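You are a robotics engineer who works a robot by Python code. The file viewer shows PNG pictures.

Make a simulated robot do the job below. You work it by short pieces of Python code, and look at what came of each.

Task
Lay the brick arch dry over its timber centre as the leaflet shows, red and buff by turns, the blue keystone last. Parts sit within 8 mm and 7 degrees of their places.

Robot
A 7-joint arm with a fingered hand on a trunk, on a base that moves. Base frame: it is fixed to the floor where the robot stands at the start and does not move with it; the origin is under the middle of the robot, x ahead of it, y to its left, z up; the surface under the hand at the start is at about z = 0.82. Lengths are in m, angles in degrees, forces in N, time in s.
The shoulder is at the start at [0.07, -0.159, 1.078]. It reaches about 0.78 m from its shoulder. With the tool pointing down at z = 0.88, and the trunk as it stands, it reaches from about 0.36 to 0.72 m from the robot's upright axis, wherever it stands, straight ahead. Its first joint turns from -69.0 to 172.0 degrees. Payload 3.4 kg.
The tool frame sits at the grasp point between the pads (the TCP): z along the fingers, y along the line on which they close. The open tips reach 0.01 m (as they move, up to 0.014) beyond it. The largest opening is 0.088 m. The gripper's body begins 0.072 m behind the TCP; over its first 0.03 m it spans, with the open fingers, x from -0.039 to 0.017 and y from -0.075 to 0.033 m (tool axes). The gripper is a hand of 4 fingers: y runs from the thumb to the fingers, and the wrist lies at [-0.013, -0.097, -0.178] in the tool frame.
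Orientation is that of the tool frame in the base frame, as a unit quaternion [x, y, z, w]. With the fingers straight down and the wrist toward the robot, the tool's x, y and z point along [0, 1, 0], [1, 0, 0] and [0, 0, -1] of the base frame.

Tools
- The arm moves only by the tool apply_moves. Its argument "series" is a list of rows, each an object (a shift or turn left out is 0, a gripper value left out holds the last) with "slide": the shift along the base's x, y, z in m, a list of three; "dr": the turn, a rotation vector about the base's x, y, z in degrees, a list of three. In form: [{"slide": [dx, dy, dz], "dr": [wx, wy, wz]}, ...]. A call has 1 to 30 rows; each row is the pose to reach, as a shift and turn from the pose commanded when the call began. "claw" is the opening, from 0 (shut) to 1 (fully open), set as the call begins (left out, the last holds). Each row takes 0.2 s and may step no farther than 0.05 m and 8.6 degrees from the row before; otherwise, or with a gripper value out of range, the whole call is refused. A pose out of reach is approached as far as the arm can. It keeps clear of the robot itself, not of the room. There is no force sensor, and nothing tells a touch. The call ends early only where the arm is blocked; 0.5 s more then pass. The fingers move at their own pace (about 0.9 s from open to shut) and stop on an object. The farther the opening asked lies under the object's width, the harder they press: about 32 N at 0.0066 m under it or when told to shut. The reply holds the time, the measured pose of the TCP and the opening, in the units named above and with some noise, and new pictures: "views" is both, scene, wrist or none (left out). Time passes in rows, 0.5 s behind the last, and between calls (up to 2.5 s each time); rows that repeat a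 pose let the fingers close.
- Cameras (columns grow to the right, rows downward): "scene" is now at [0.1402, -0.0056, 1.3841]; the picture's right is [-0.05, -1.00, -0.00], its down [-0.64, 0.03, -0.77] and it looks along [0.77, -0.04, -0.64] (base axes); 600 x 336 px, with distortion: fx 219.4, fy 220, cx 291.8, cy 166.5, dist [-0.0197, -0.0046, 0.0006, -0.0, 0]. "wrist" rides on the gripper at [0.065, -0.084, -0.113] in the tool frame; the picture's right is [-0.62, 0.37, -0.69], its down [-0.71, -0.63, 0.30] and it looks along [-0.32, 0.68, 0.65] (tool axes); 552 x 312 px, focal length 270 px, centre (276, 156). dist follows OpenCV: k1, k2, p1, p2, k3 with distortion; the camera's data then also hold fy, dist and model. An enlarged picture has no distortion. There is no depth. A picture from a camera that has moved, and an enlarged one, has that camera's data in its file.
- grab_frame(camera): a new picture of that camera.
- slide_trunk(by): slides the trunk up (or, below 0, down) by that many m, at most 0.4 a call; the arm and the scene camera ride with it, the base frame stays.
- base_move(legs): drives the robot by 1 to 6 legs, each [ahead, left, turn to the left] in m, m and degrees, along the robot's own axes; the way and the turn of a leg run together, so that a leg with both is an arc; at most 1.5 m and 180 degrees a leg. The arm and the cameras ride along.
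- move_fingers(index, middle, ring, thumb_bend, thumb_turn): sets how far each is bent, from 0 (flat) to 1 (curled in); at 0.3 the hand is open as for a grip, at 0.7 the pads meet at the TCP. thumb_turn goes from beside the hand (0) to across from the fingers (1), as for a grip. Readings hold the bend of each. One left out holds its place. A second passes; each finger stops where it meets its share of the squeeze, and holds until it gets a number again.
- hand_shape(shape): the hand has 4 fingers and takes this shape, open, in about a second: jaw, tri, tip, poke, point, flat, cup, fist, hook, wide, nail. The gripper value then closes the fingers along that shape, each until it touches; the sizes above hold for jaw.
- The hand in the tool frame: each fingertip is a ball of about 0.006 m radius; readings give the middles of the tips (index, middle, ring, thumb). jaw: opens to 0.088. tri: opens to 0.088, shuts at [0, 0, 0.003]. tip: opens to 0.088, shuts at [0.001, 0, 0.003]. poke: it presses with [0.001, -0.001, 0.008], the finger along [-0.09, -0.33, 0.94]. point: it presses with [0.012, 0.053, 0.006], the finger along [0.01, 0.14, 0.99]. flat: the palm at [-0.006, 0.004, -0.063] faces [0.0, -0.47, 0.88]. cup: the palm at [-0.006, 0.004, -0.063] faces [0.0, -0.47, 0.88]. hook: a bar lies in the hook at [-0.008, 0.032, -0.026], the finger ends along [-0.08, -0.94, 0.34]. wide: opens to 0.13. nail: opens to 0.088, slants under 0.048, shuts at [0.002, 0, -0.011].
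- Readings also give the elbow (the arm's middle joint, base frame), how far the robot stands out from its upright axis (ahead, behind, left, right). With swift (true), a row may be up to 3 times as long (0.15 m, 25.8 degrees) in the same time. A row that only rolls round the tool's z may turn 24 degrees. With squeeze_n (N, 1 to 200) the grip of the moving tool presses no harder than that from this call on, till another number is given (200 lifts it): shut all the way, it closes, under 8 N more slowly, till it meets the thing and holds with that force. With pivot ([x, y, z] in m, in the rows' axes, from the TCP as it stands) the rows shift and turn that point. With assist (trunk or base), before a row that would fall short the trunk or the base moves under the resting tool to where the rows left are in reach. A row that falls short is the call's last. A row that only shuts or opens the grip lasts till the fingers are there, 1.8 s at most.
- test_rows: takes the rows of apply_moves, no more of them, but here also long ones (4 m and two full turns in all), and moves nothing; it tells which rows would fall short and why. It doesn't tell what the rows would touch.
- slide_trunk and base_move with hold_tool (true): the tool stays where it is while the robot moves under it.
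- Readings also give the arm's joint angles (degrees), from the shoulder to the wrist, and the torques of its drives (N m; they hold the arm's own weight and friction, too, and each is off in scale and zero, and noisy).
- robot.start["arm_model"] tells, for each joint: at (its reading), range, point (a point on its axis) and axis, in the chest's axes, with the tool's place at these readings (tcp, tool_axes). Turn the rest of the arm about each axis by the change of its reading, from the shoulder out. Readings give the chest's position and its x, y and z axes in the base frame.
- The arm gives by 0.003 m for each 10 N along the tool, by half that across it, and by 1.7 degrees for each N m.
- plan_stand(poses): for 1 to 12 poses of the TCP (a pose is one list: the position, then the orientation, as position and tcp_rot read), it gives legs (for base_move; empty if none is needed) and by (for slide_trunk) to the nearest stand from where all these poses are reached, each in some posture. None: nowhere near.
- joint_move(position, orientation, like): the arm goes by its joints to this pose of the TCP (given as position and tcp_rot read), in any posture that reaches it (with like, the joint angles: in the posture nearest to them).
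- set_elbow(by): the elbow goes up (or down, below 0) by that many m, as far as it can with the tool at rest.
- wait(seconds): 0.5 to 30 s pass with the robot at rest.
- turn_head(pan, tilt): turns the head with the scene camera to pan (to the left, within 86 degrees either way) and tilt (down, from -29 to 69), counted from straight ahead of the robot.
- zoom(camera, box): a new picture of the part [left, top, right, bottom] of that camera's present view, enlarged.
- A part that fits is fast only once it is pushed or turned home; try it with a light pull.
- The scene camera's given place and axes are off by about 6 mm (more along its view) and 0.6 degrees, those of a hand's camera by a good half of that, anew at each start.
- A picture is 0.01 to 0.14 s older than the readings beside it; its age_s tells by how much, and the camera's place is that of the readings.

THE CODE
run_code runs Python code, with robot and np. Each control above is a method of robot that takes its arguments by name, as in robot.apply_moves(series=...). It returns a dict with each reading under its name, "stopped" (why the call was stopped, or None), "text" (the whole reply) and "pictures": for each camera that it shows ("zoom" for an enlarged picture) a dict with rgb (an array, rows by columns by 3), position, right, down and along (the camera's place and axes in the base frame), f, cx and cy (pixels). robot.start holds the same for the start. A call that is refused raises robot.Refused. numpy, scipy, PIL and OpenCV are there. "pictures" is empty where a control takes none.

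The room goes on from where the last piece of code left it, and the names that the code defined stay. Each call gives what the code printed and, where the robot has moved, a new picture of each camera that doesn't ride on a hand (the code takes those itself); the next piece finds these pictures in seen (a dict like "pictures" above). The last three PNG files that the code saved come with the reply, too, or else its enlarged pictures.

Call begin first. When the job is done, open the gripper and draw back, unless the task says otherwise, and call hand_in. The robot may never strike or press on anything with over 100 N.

Request:
begin()

```text
The code runs in /workdir/runs/start0.
time: 0.0
position: [0.5459, -0.0614, 1.2824]
tcp_rot: [0.707, 0.708, 0.001, -0.001]
finger_gap: 0.0877
shape: jaw
bend: [0.3, 0.3, 0.3, 0.3, 0.97]
fingertips: [[0.0055, 0.0489, 0.0017], [-0.0089, 0.0498, 0.0035], [-0.0236, 0.0494, -0.0006], [-0.0004, -0.0499, 0.001]]
joint angles: [159.1, -2.0, 17.7, 48.1, -14.3, -75.5, 14.9]
joint torques: [9.13, 1.43, 0.46, -5.49, -0.04, 0.58, 0.1]
elbow: [0.1969, -0.1378, 1.3263]
trunk travel left (down, up): [-0.7, 0.14]
robot x, y, heading: [0.0011, 0.0041, -0.1]
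stands out: [0.61, 0.225, 0.221, 0.222]
chest position: [0.0, -0.0018, 1.0764]
chest axes: [[1.0, 0.0, -0.0005], [0.0, 1.0, 0.0007], [0.0005, -0.0007, 1.0]]
head pan, tilt: [-3.0, 39.9]
at 0 s; pictures: scene
```

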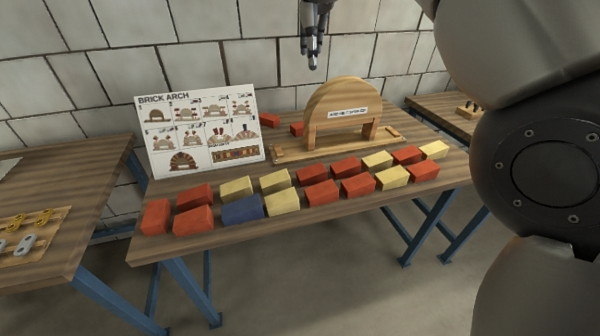

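```python
print(robot.start.keys())
print(robot.start['arm_model'])
from PIL import Image
def save(p,name):
    Image.fromarray(np.asarray(p['rgb']).astype('uint8')).save(name)
r=robot.zoom(camera='scene',box=[130,80,270,185]); save(r['pictures']['zoom'],'a.png'); print(r['text']); print({k:v for k,v in r['pictures']['zoom'].items() if k!='rgb'}, r['pictures']['zoom']['rgb'].shape)
r=robot.zoom(camera='scene',box=[250,60,460,190]); save(r['pictures']['zoom'],'b.png')
r=robot.zoom(camera='scene',box=[130,130,460,250]); save(r['pictures']['zoom'],'c.png')
```

```text
dict_keys(['stopped', 'text', 'time', 'position', 'tcp_rot', 'finger_gap', 'shape', 'bend', 'fingertips', 'joint angles', 'joint torques', 'elbow', 'trunk travel left (down, up)', 'robot x, y, heading', 'stands out', 'chest position', 'chest axes', 'head pan, tilt', 'pictures', 'arm_model'])
{'at': [159.1, -2.0, 17.66, 48.07, -14.31, -75.53, 14.9], 'range': [[-66.0, 170.0], [-23.0, 147.0], [-147.0, 147.0], [2.0, 144.0], [-164.0, 164.0], [-115.0, 115.0], [-172.0, 172.0]], 'point': [[0.0694, -0.0914, 0.0004], [0.0694, -0.1581, 0.0004], [0.0993, -0.1551, 0.0788], [0.1944, -0.1395, 0.2516], [0.269, -0.1212, 0.3122], [0.4473, -0.0717, 0.3845], [0.4805, -0.0717, 0.3406]], 'axis': [[0.0, -1.0, 0.0007], [0.9344, -0.0002, -0.3563], [0.3561, 0.0356, 0.9338], [-0.2953, 0.9523, 0.0763], [0.8975, 0.2491, 0.3639], [0.2052, -0.9663, 0.1554], [0.6022, -0.0005, -0.7984]], 'slides': [False, False, False, False, False, False, False], 'tcp': [0.5443, -0.0592, 0.2067], 'tool_axes': [[0.0001, 1.0, -0.0006], [1.0, -0.0001, 0.0004], [0.0004, -0.0006, -1.0]]}
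3.12 times; it has an f, cx and cy of its own
{'position': array([ 0.1402, -0.0056,  1.3841]), 'right': array([-5.230e-02, -9.986e-01, -6.000e-04]), 'down': array([-0.6407,  0.034 , -0.767 ]), 'along': array([ 0.766 , -0.0397, -0.6417]), 'f': 683.7, 'cx': 590.5, 'cy': 273.7, 'age_s': 0.141} (332, 600, 3)
at 0 s; pictures: a.png, b.png, c.png
```

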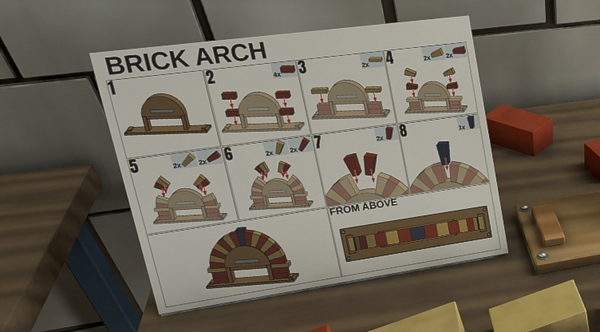

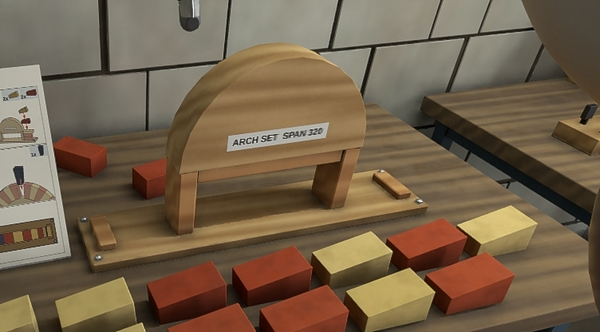

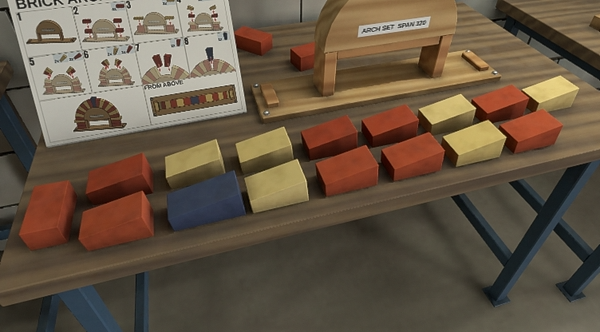

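```python
def z(box,name,cam='scene',up=2):
    r=robot.zoom(camera=cam,box=box); p=r['pictures']['zoom']
    im=Image.fromarray(np.asarray(p['rgb']).astype('uint8'))
    if up!=1: im=im.resize((int(im.width*up),int(im.height*up)),Image.LANCZOS)
    im.save(name); return p
z([135,90,205,130],'a.png');z([195,88,265,128],'b.png');z([140,118,268,182],'c.png')
```

```text
at 0 s; pictures: a.png, b.png, c.png
```

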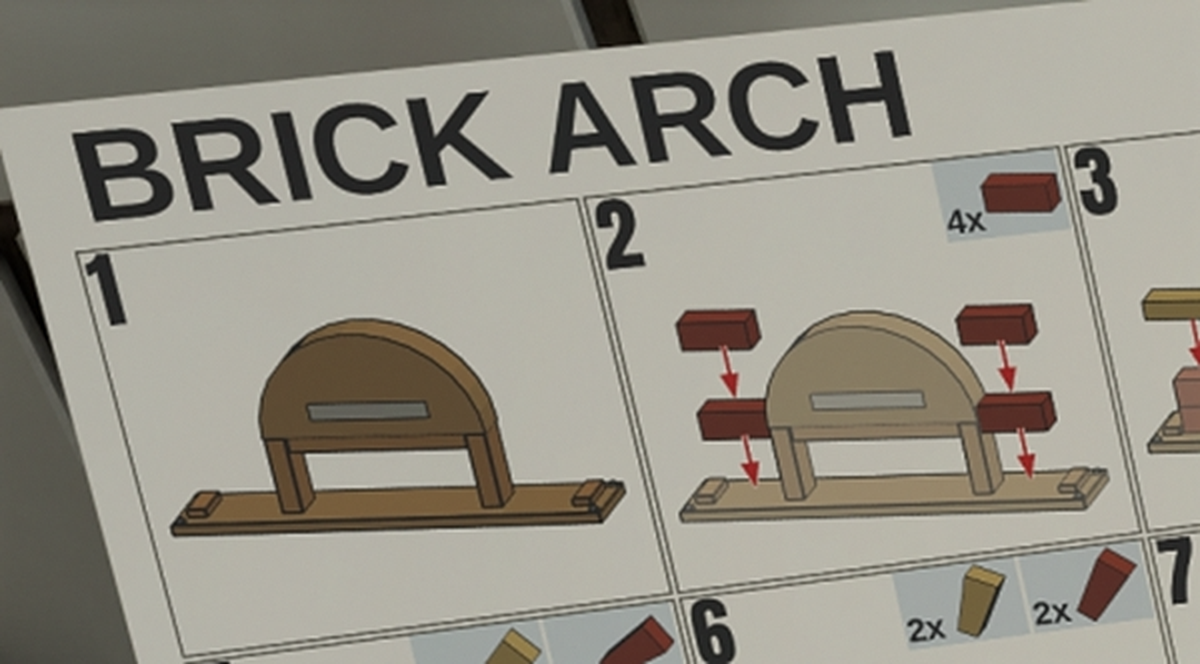

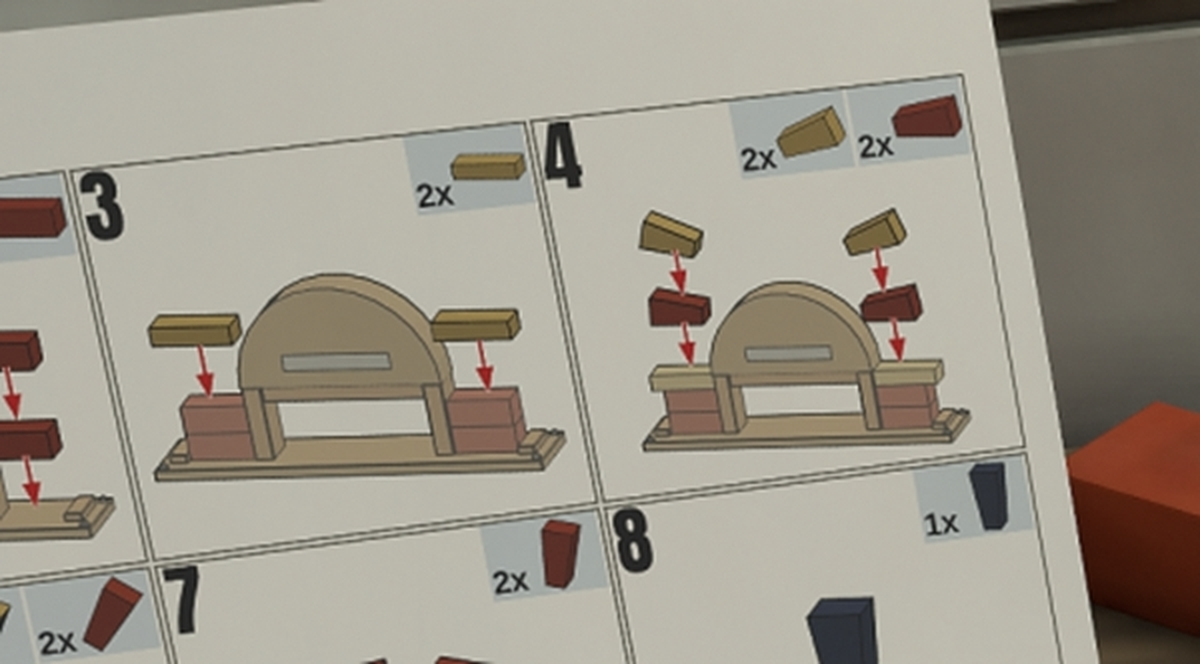

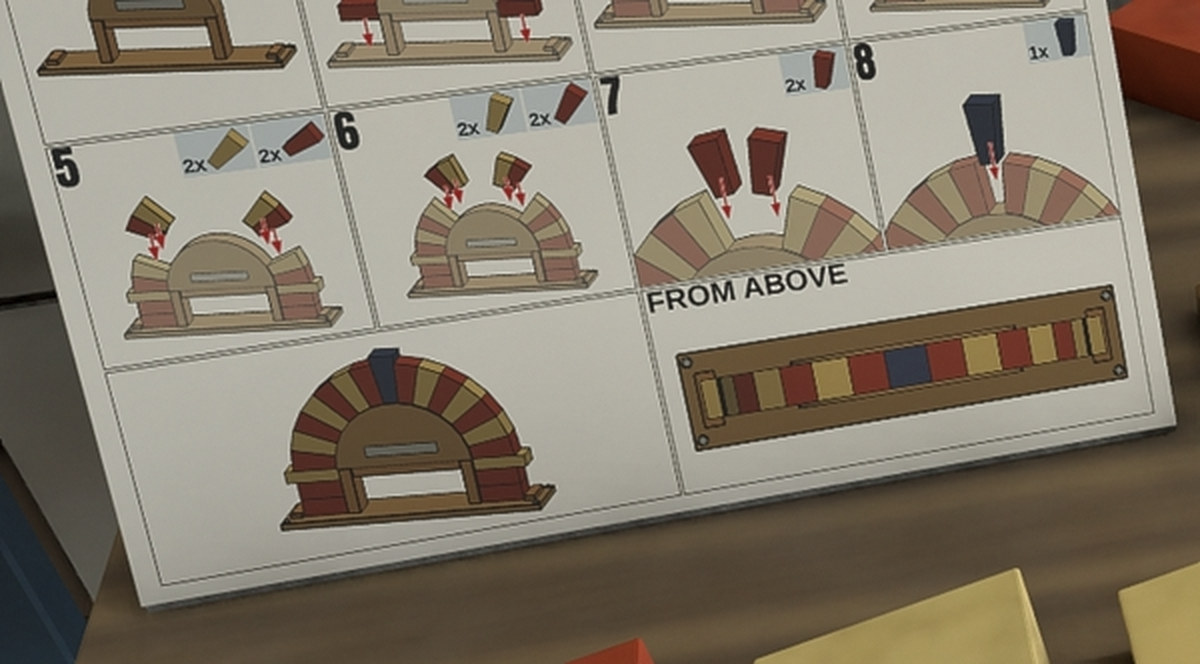

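```python
z([160,146,204,177],'a.png');z([206,140,266,168],'b.png')
r=robot.grab_frame(camera='wrist'); print(r['text']); save(r['pictures']['wrist'],'c.png'); print({k:v for k,v in r['pictures']['wrist'].items() if k!='rgb'})
print({k:v for k,v in robot.start['pictures']['scene'].items() if k!='rgb'})
```

```text
taken
{'position': array([0.4623, 0.004 , 1.3947]), 'right': array([ 0.3706, -0.6203,  0.6912]), 'down': array([-0.6282, -0.7157, -0.3054]), 'along': array([ 0.6841, -0.3211, -0.6549]), 'f': 269.7, 'cx': 276.0, 'cy': 156.0, 'age_s': 0.137}
{'position': array([ 0.1402, -0.0056,  1.3841]), 'right': array([-5.230e-02, -9.986e-01, -6.000e-04]), 'down': array([-0.6407,  0.034 , -0.767 ]), 'along': array([ 0.766 , -0.0397, -0.6417]), 'f': 219.4, 'cx': 291.8, 'cy': 166.5, 'fy': 220.0, 'dist': array([-0.0197, -0.0046,  0.0006, -0.    ,  0.    ]), 'model': 'radial', 'age_s': 0.141}
at 0 s; pictures: a.png, b.png, c.png
```

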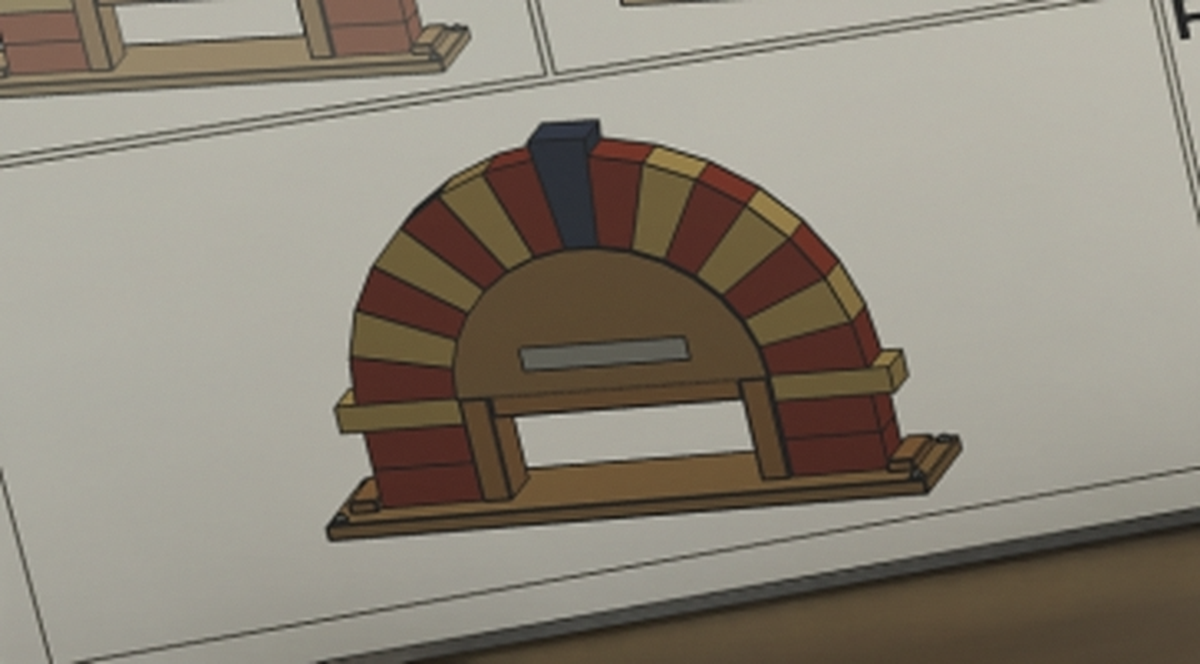

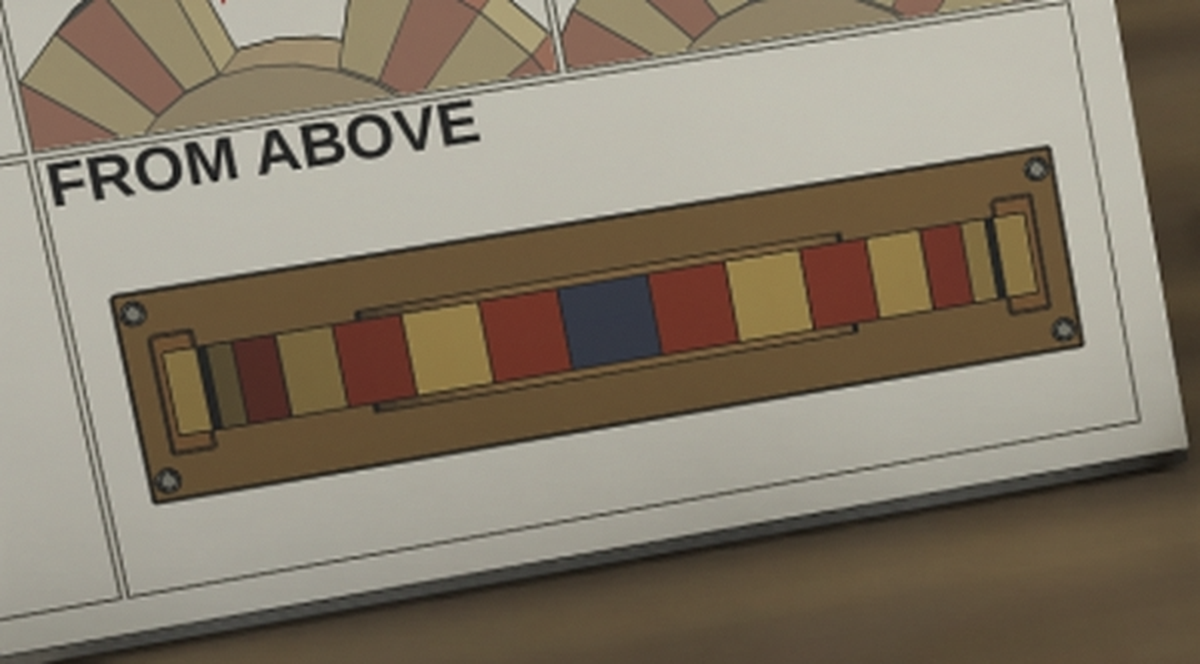

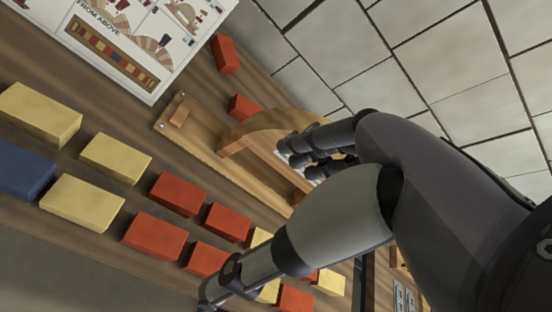

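```python
import cv2, time
from scipy.spatial.transform import Rotation as Rot
np.set_printoptions(precision=4,suppress=True,linewidth=160)
def Kof(p):
    return np.array([[p['f'],0,p['cx']],[0,p.get('fy',p['f']),p['cy']],[0,0,1.]]), np.array(p.get('dist',np.zeros(5)),float)
def Rof(p):
    R=np.array([p['right'],p['down'],p['along']],float).T
    u,s,vt=np.linalg.svd(R); return u@vt
def ray(p,uv):
    K,d=Kof(p); uv=np.array(uv,float).reshape(-1,1,2)
    n=cv2.undistortPoints(uv,K,d).reshape(-1,2)
    v=np.c_[n,np.ones(len(n))]@Rof(p).T
    return v/np.linalg.norm(v,axis=1,keepdims=True)
def bp(p,uv,zz):
    v=ray(p,uv); o=np.array(p['position']); t=(zz-o[2])/v[:,2]
    return o+v*t[:,None]
def proj(p,P):
    K,d=Kof(p); Pc=(np.array(P,float).reshape(-1,3)-p['position'])@Rof(p)
    uv,_=cv2.projectPoints(Pc,np.zeros(3),np.zeros(3),K,d); return uv.reshape(-1,2)
def ortho(p,x0,x1,y0,y1,zz,res=0.001):
    xs=np.arange(x1,x0,-res); ys=np.arange(y1,y0,-res)
    X,Y=np.meshgrid(xs,ys,indexing='ij'); P=np.c_[X.ravel(),Y.ravel(),np.full(X.size,zz)]
    uv=proj(p,P).astype('float32').reshape(len(xs),len(ys),2)
    return cv2.remap(np.asarray(p['rgb']).astype('uint8'),uv[...,0],uv[...,1],cv2.INTER_CUBIC)
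S0=robot.start['pictures']['scene']
print(bp(S0,[[126,262],[470,176],[275,165],[407,141],[155,180],[265,160],[155,228],[435,155]],0.82))
im=ortho(S0,0.3,1.3,-0.9,0.7,0.82,0.0015); Image.fromarray(im).save('a.png')
print(robot.start['text'])
```

```text
[[ 0.4415  0.4225  0.82  ]
 [ 0.7206 -0.7256  0.82  ]
 [ 0.8266  0.0268  0.82  ]
 [ 0.9707 -0.5891  0.82  ]
 [ 0.7623  0.4781  0.82  ]
 [ 0.8615  0.0685  0.82  ]
 [ 0.5468  0.3883  0.82  ]
 [ 0.8583 -0.6619  0.82  ]]
time: 0.0
position: [0.5459, -0.0614, 1.2824]
tcp_rot: [0.707, 0.708, 0.001, -0.001]
finger_gap: 0.0877
shape: jaw
bend: [0.3, 0.3, 0.3, 0.3, 0.97]
fingertips: [[0.0055, 0.0489, 0.0017], [-0.0089, 0.0498, 0.0035], [-0.0236, 0.0494, -0.0006], [-0.0004, -0.0499, 0.001]]
joint angles: [159.1, -2.0, 17.7, 48.1, -14.3, -75.5, 14.9]
joint torques: [9.13, 1.43, 0.46, -5.49, -0.04, 0.58, 0.1]
elbow: [0.1969, -0.1378, 1.3263]
trunk travel left (down, up): [-0.7, 0.14]
robot x, y, heading: [0.0011, 0.0041, -0.1]
stands out: [0.61, 0.225, 0.221, 0.222]
chest position: [0.0, -0.0018, 1.0764]
chest axes: [[1.0, 0.0, -0.0005], [0.0, 1.0, 0.0007], [0.0005, -0.0007, 1.0]]
head pan, tilt: [-3.0, 39.9]
at 0 s; pictures: a.png
```

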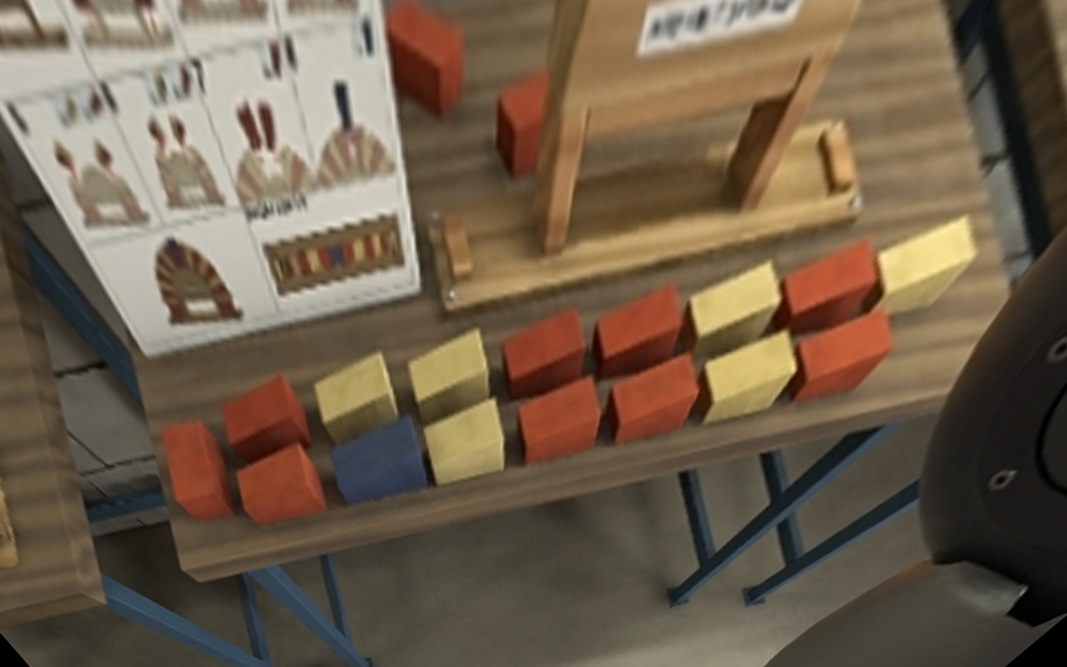

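```python
Z0=[z([130,170,260,245],'a.png'),z([245,150,365,220],'b.png'),z([345,130,455,200],'c.png')]
```

```text
at 0 s; pictures: a.png, b.png, c.png
```

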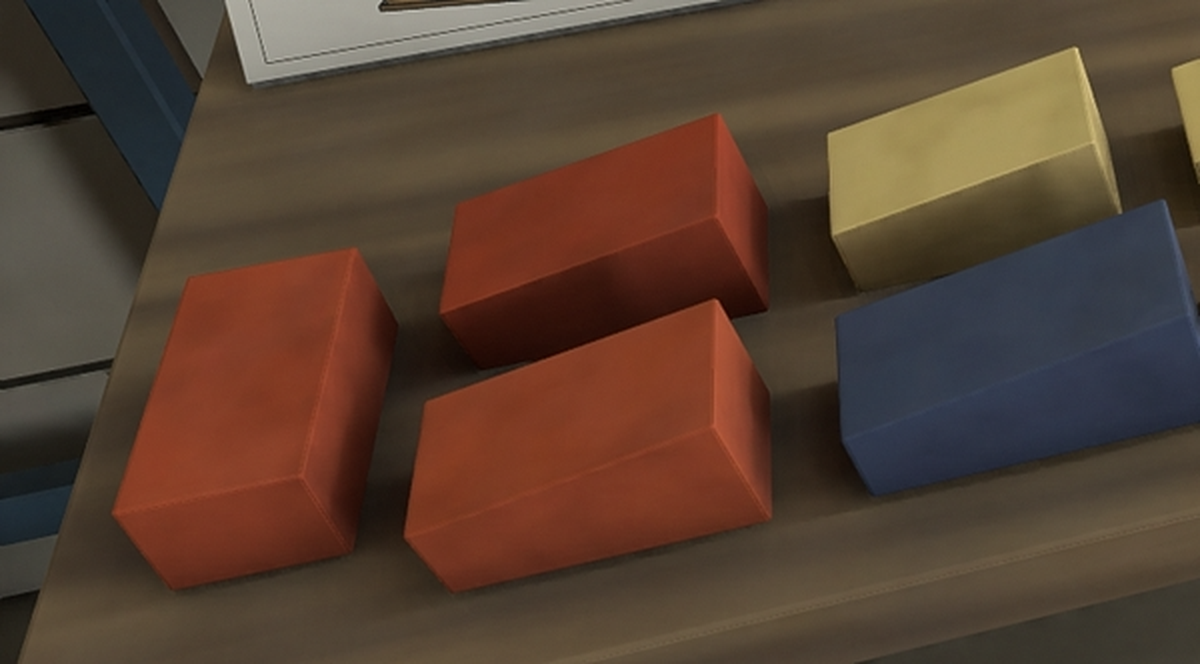

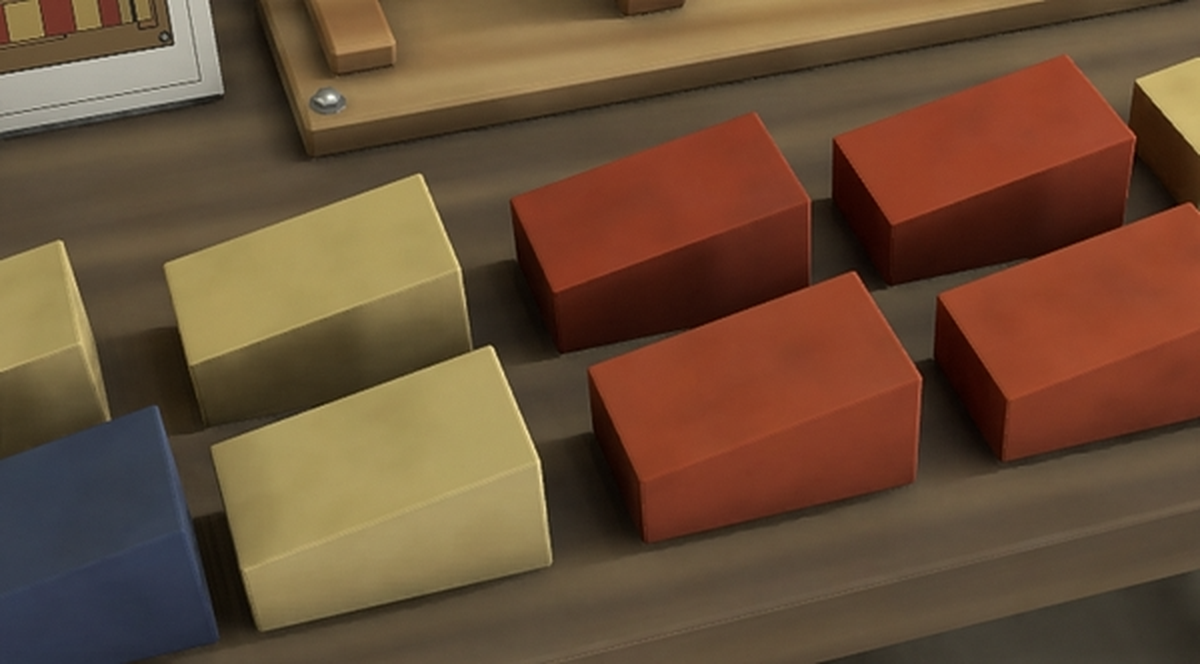

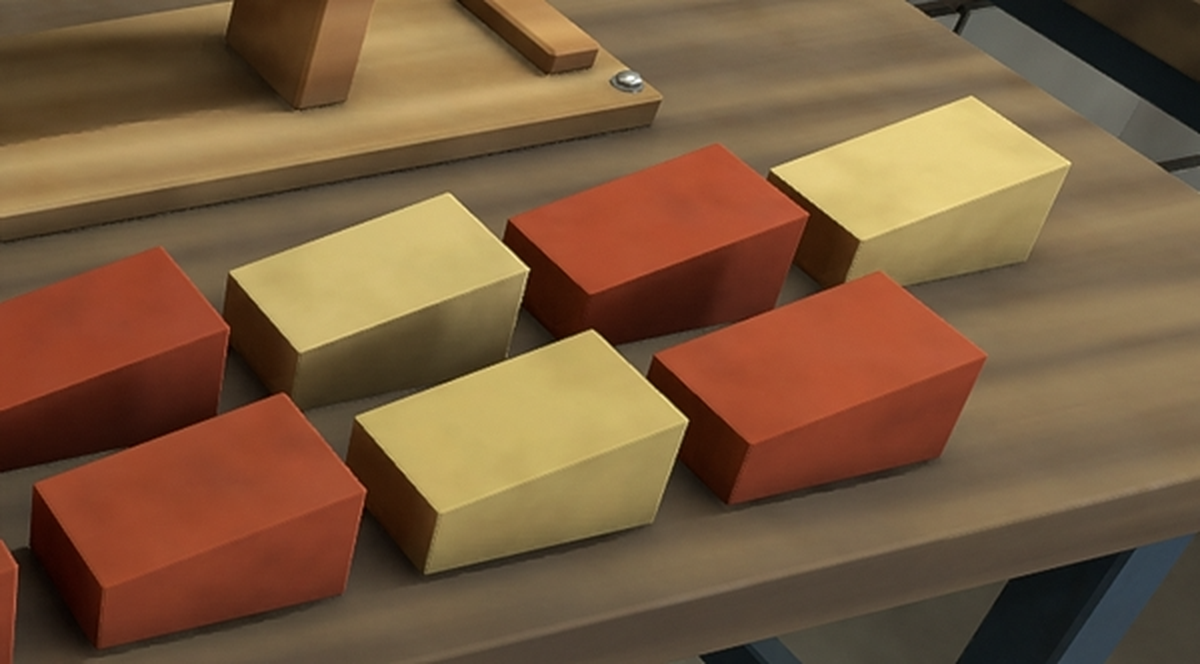

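```python
def up(p,name,s=2):
    im=Image.fromarray(np.asarray(p['rgb']).astype('uint8')); im.resize((int(im.width*s),int(im.height*s)),Image.LANCZOS).save(name)
r=robot.turn_head(pan=10,tilt=69); up(r['pictures']['scene'],'a.png')
r=robot.turn_head(pan=60,tilt=45); up(r['pictures']['scene'],'b.png')
r=robot.turn_head(pan=-60,tilt=55); up(r['pictures']['scene'],'c.png')
r=robot.turn_head(pan=0,tilt=40); print(r['text'])
```

```text
time: 7.0
position: [0.546, -0.0612, 1.2822]
tcp_rot: [0.707, 0.707, 0.001, -0.002]
finger_gap: 0.0877
shape: jaw
bend: [0.3, 0.3, 0.3, 0.3, 0.97]
fingertips: [[0.0055, 0.0489, 0.0017], [-0.0089, 0.0498, 0.0035], [-0.0236, 0.0494, -0.0006], [-0.0004, -0.0499, 0.001]]
joint angles: [159.1, -2.0, 17.7, 48.1, -14.3, -75.5, 14.9]
joint torques: [9.12, 1.45, 0.18, -5.73, -0.02, 0.57, 0.1]
elbow: [0.1969, -0.1378, 1.3263]
trunk travel left (down, up): [-0.7, 0.14]
robot x, y, heading: [0.0011, 0.0041, -0.1]
stands out: [0.61, 0.225, 0.221, 0.222]
chest position: [0.0, -0.0018, 1.0764]
chest axes: [[1.0, 0.0, -0.0005], [0.0, 1.0, 0.0007], [0.0005, -0.0007, 1.0]]
head pan, tilt: [0.0, 40.1]
at 7 s; pictures: scene, a.png, b.png, c.png
```

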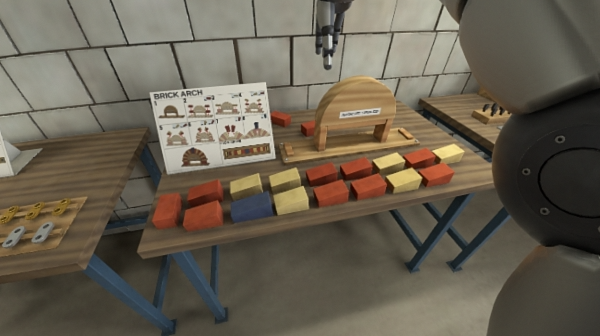

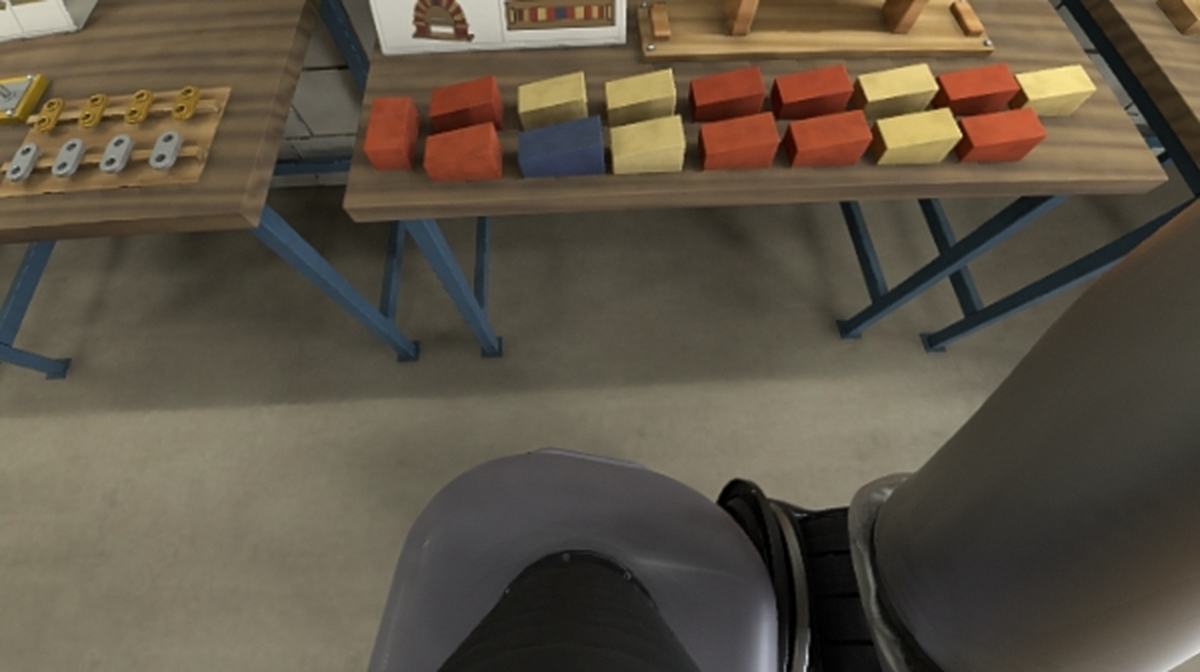

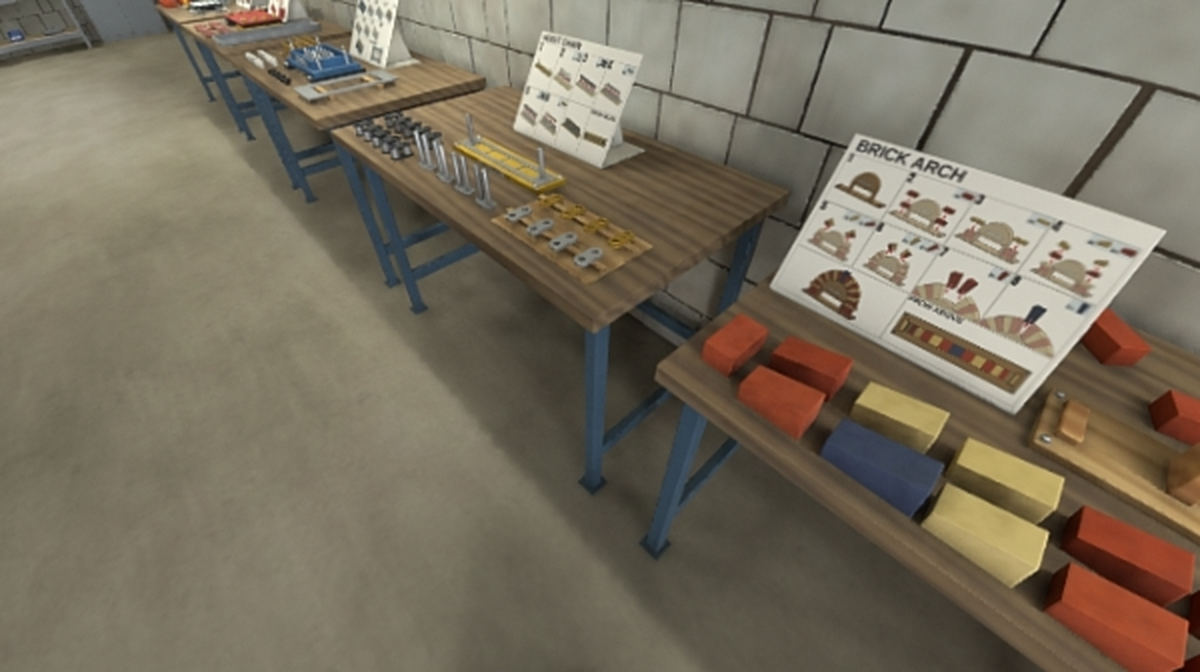

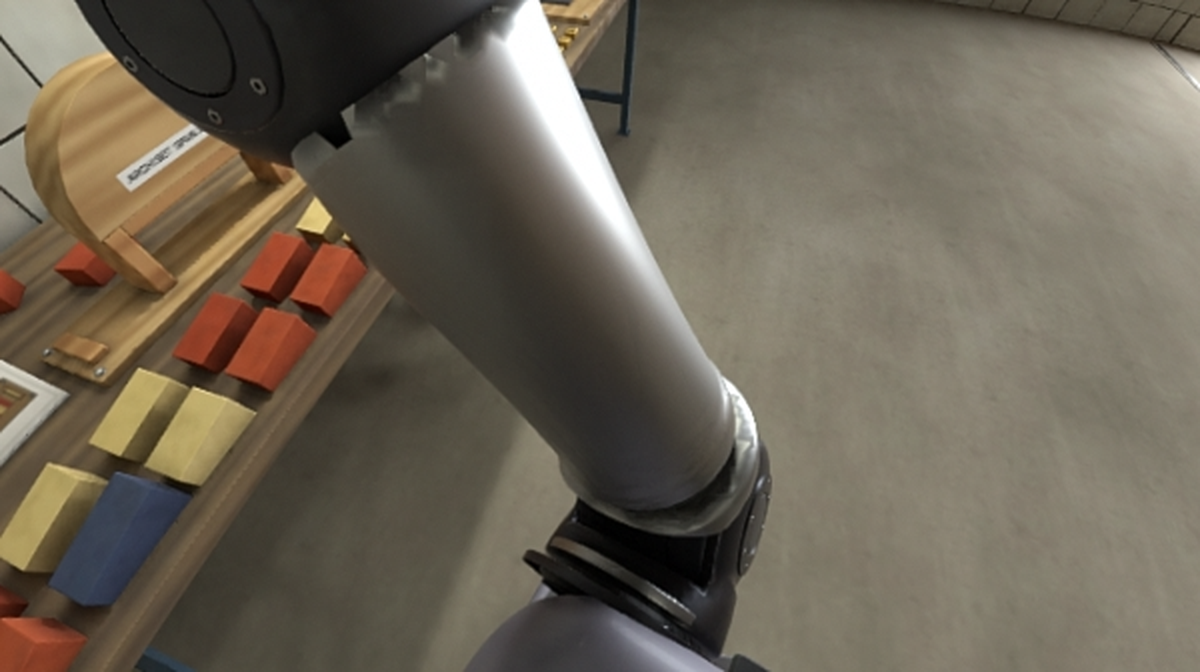

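```python
r=robot.slide_trunk(by=0.13)
r=robot.base_move(legs=[[0,0,13.6],[0.15,-0.2,0]]); print(r['text'])
up(r['pictures']['scene'],'a.png')
S1=r['pictures']['scene']
Z1=[z([100,30,400,200],'b.png')]
r=robot.grab_frame(camera='wrist'); up(r['pictures']['wrist'],'c.png'); W1=r['pictures']['wrist']
```

```text
time: 12.4
position: [0.7369, -0.0891, 1.4133]
tcp_rot: [0.619, 0.786, -0.001, -0.002]
finger_gap: 0.0877
shape: jaw
bend: [0.3, 0.3, 0.3, 0.3, 0.97]
fingertips: [[0.0055, 0.0489, 0.0017], [-0.0089, 0.0498, 0.0035], [-0.0236, 0.0494, -0.0006], [-0.0004, -0.0499, 0.001]]
joint angles: [159.1, -2.0, 17.6, 48.1, -14.2, -75.5, 14.8]
joint torques: [9.24, 1.08, 0.23, -5.28, -0.02, 0.56, 0.09]
elbow: [0.4167, -0.2471, 1.4613]
trunk travel left (down, up): [-0.83, 0.01]
robot x, y, heading: [0.1942, -0.1608, 13.4]
stands out: [0.609, 0.26, 0.243, 0.258]
chest position: [0.1922, -0.1581, 1.2084]
chest axes: [[0.9721, 0.2345, -0.0002], [-0.2345, 0.9721, 0.0003], [0.0003, -0.0002, 1.0]]
head pan, tilt: [0.0, 40.1]
at 12 s; pictures: scene, a.png, b.png, c.png
```

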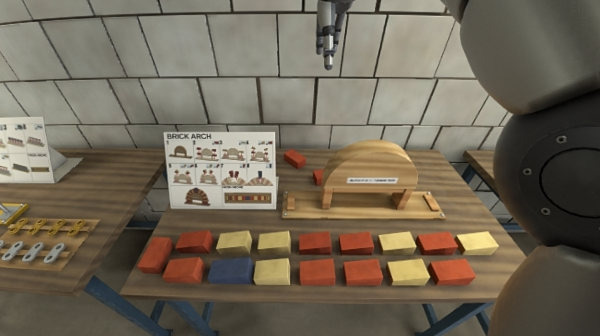

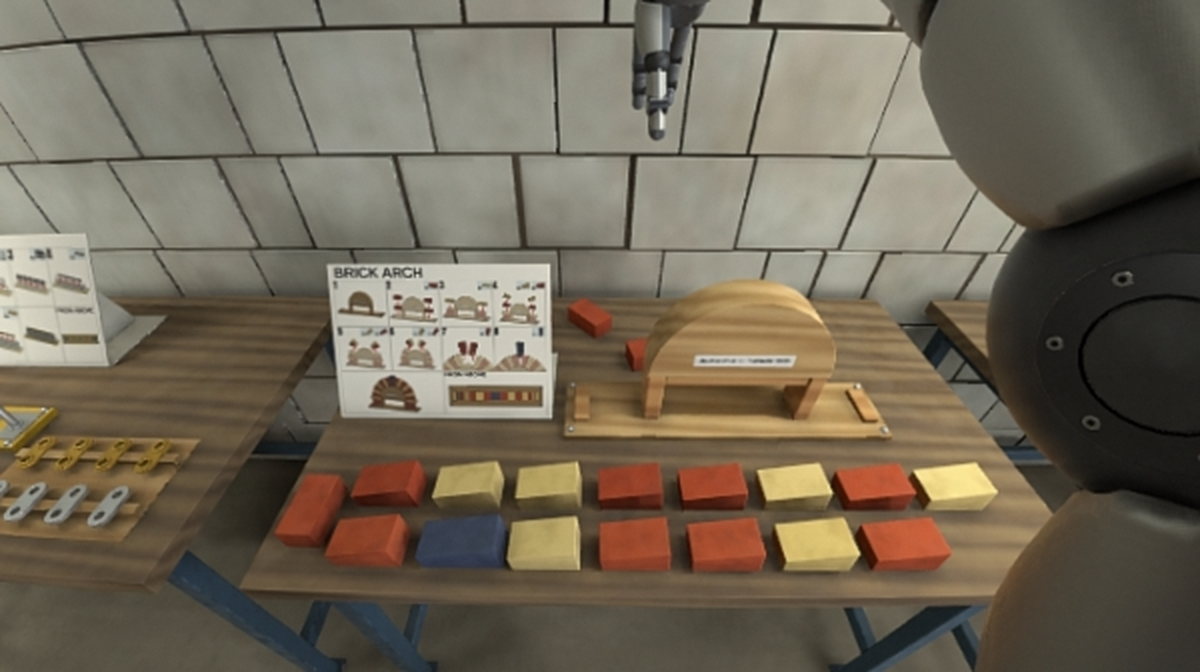

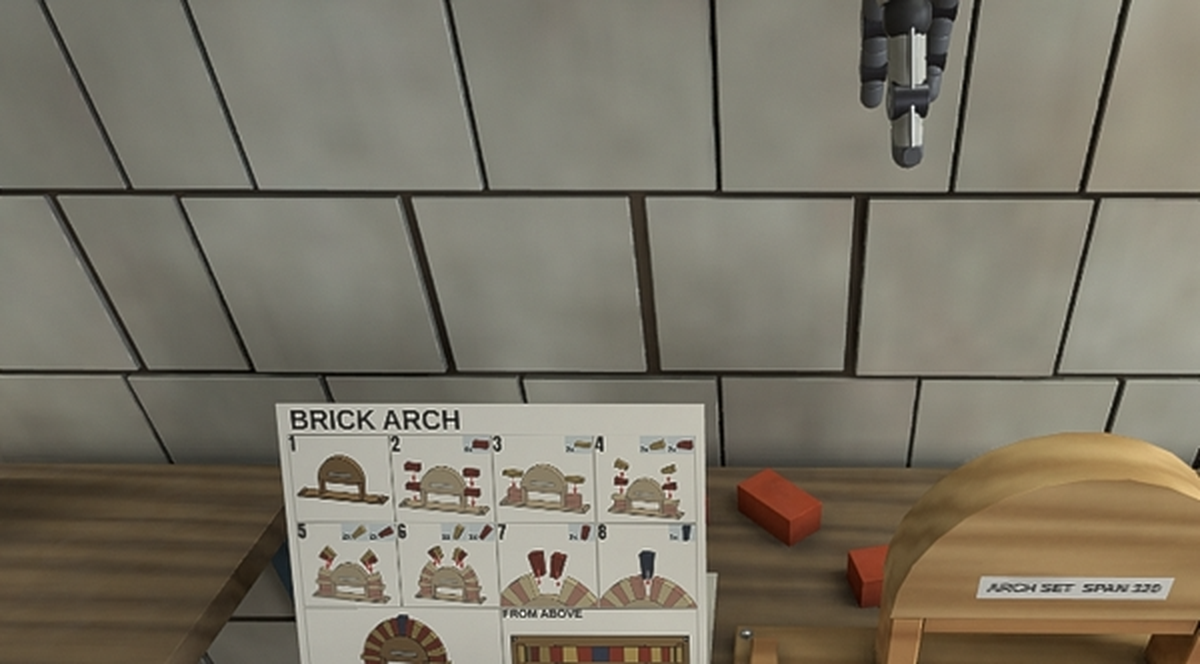

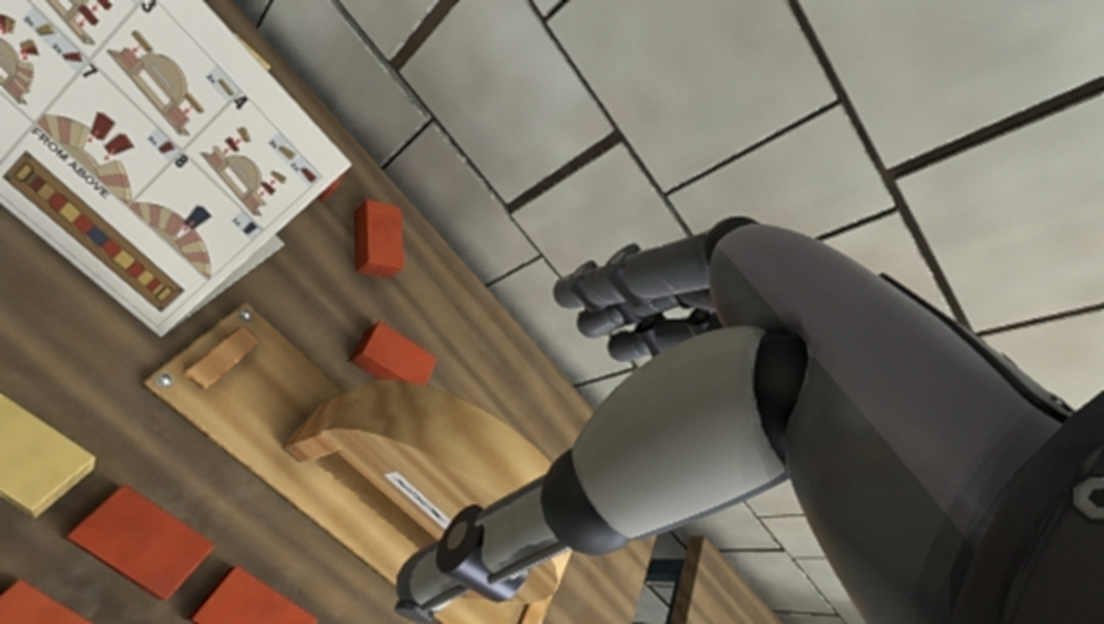

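```python
AM=robot.start['arm_model']
q_at=np.array(AM['at']); JR=np.array(AM['range']); JP=np.array(AM['point']); JA=np.array(AM['axis']); JA/=np.linalg.norm(JA,axis=1,keepdims=True)
T0p=np.array(AM['tcp']); T0R=np.array(AM['tool_axes']).T
def rodr(a,t):
    K=np.array([[0,-a[2],a[1]],[a[2],0,-a[0]],[-a[1],a[0],0]]); return np.eye(3)+np.sin(t)*K+(1-np.cos(t))*K@K
def fk(q):
    R=np.eye(3); t=np.zeros(3); pts=[];axs=[]
    for i in range(7):
        pts.append(R@JP[i]+t); axs.append(R@JA[i])
        Ri=rodr(JA[i],np.radians(q[i]-q_at[i])); ti=JP[i]-Ri@JP[i]
        t=R@ti+t; R=R@Ri
    return R@T0p+t, R@T0R, np.array(pts), np.array(axs)
p,R,pts,axs=fk(np.zeros(7)); print(p,R,pts,axs,sep='\n')
TH=np.radians(13.6)
RT=Rot.from_euler('z',TH).as_matrix()   # table frame: n (into table), l (left), z
def toT(P): return np.array(P)@RT
def toB(P): return np.array(P)@RT.T
def orthoT(p,x0,x1,y0,y1,zz,res=0.001):
    xs=np.arange(x1,x0,-res); ys=np.arange(y1,y0,-res)
    X,Y=np.meshgrid(xs,ys,indexing='ij'); P=toB(np.c_[X.ravel(),Y.ravel(),np.full(X.size,zz)])
    uv=proj(p,P).astype('float32').reshape(len(xs),len(ys),2)
    im=cv2.remap(np.asarray(p['rgb']).astype('uint8'),uv[...,0],uv[...,1],cv2.INTER_CUBIC)
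    for x in np.arange(np.ceil(x0*10)/10,x1,0.1):
        i=int((x1-x)/res); cv2.line(im,(0,i),(len(ys),i),(0,255,255),1); cv2.putText(im,'%.1f'%x,(2,i-2),0,0.45,(255,255,255),1)
    for y in np.arange(np.ceil(y0*10)/10,y1,0.1):
        j=int((y1-y)/res); cv2.line(im,(j,0),(j,len(xs)),(0,255,255),1); cv2.putText(im,'%.1f'%y,(j+2,12),0,0.45,(255,255,255),1)
    return im
Image.fromarray(orthoT(S1,0.45,1.4,-1.0,0.45,0.82,0.0012)).save('a.png')
Image.fromarray(orthoT(S0,0.45,1.4,-1.0,0.45,0.82,0.0012)).save('b.png')
Image.fromarray(orthoT(W1,0.45,1.4,-1.0,0.45,0.82,0.0012)).save('c.png')
```

```text
[ 0.0401 -0.146  -0.7719]
[[ 0.0001  0.7989 -0.6015]
 [ 1.     -0.0005 -0.0005]
 [-0.0007 -0.6015 -0.7989]]
[[ 0.0694 -0.0914  0.0004]
 [ 0.0694 -0.1581  0.0005]
 [ 0.0694 -0.1581 -0.0835]
 [ 0.0409 -0.1583 -0.2793]
 [ 0.0695 -0.1584 -0.3728]
 [ 0.0696 -0.1585 -0.5715]
 [ 0.0697 -0.1585 -0.6265]]
[[ 0.     -1.      0.0007]
 [-1.      0.     -0.0005]
 [ 0.0005 -0.0007 -1.    ]
 [-0.      1.     -0.0006]
 [ 0.0005 -0.0007 -1.    ]
 [-0.0001 -1.      0.0007]
 [ 0.0004 -0.0007 -1.    ]]
at 12 s; pictures: a.png, b.png, c.png
```

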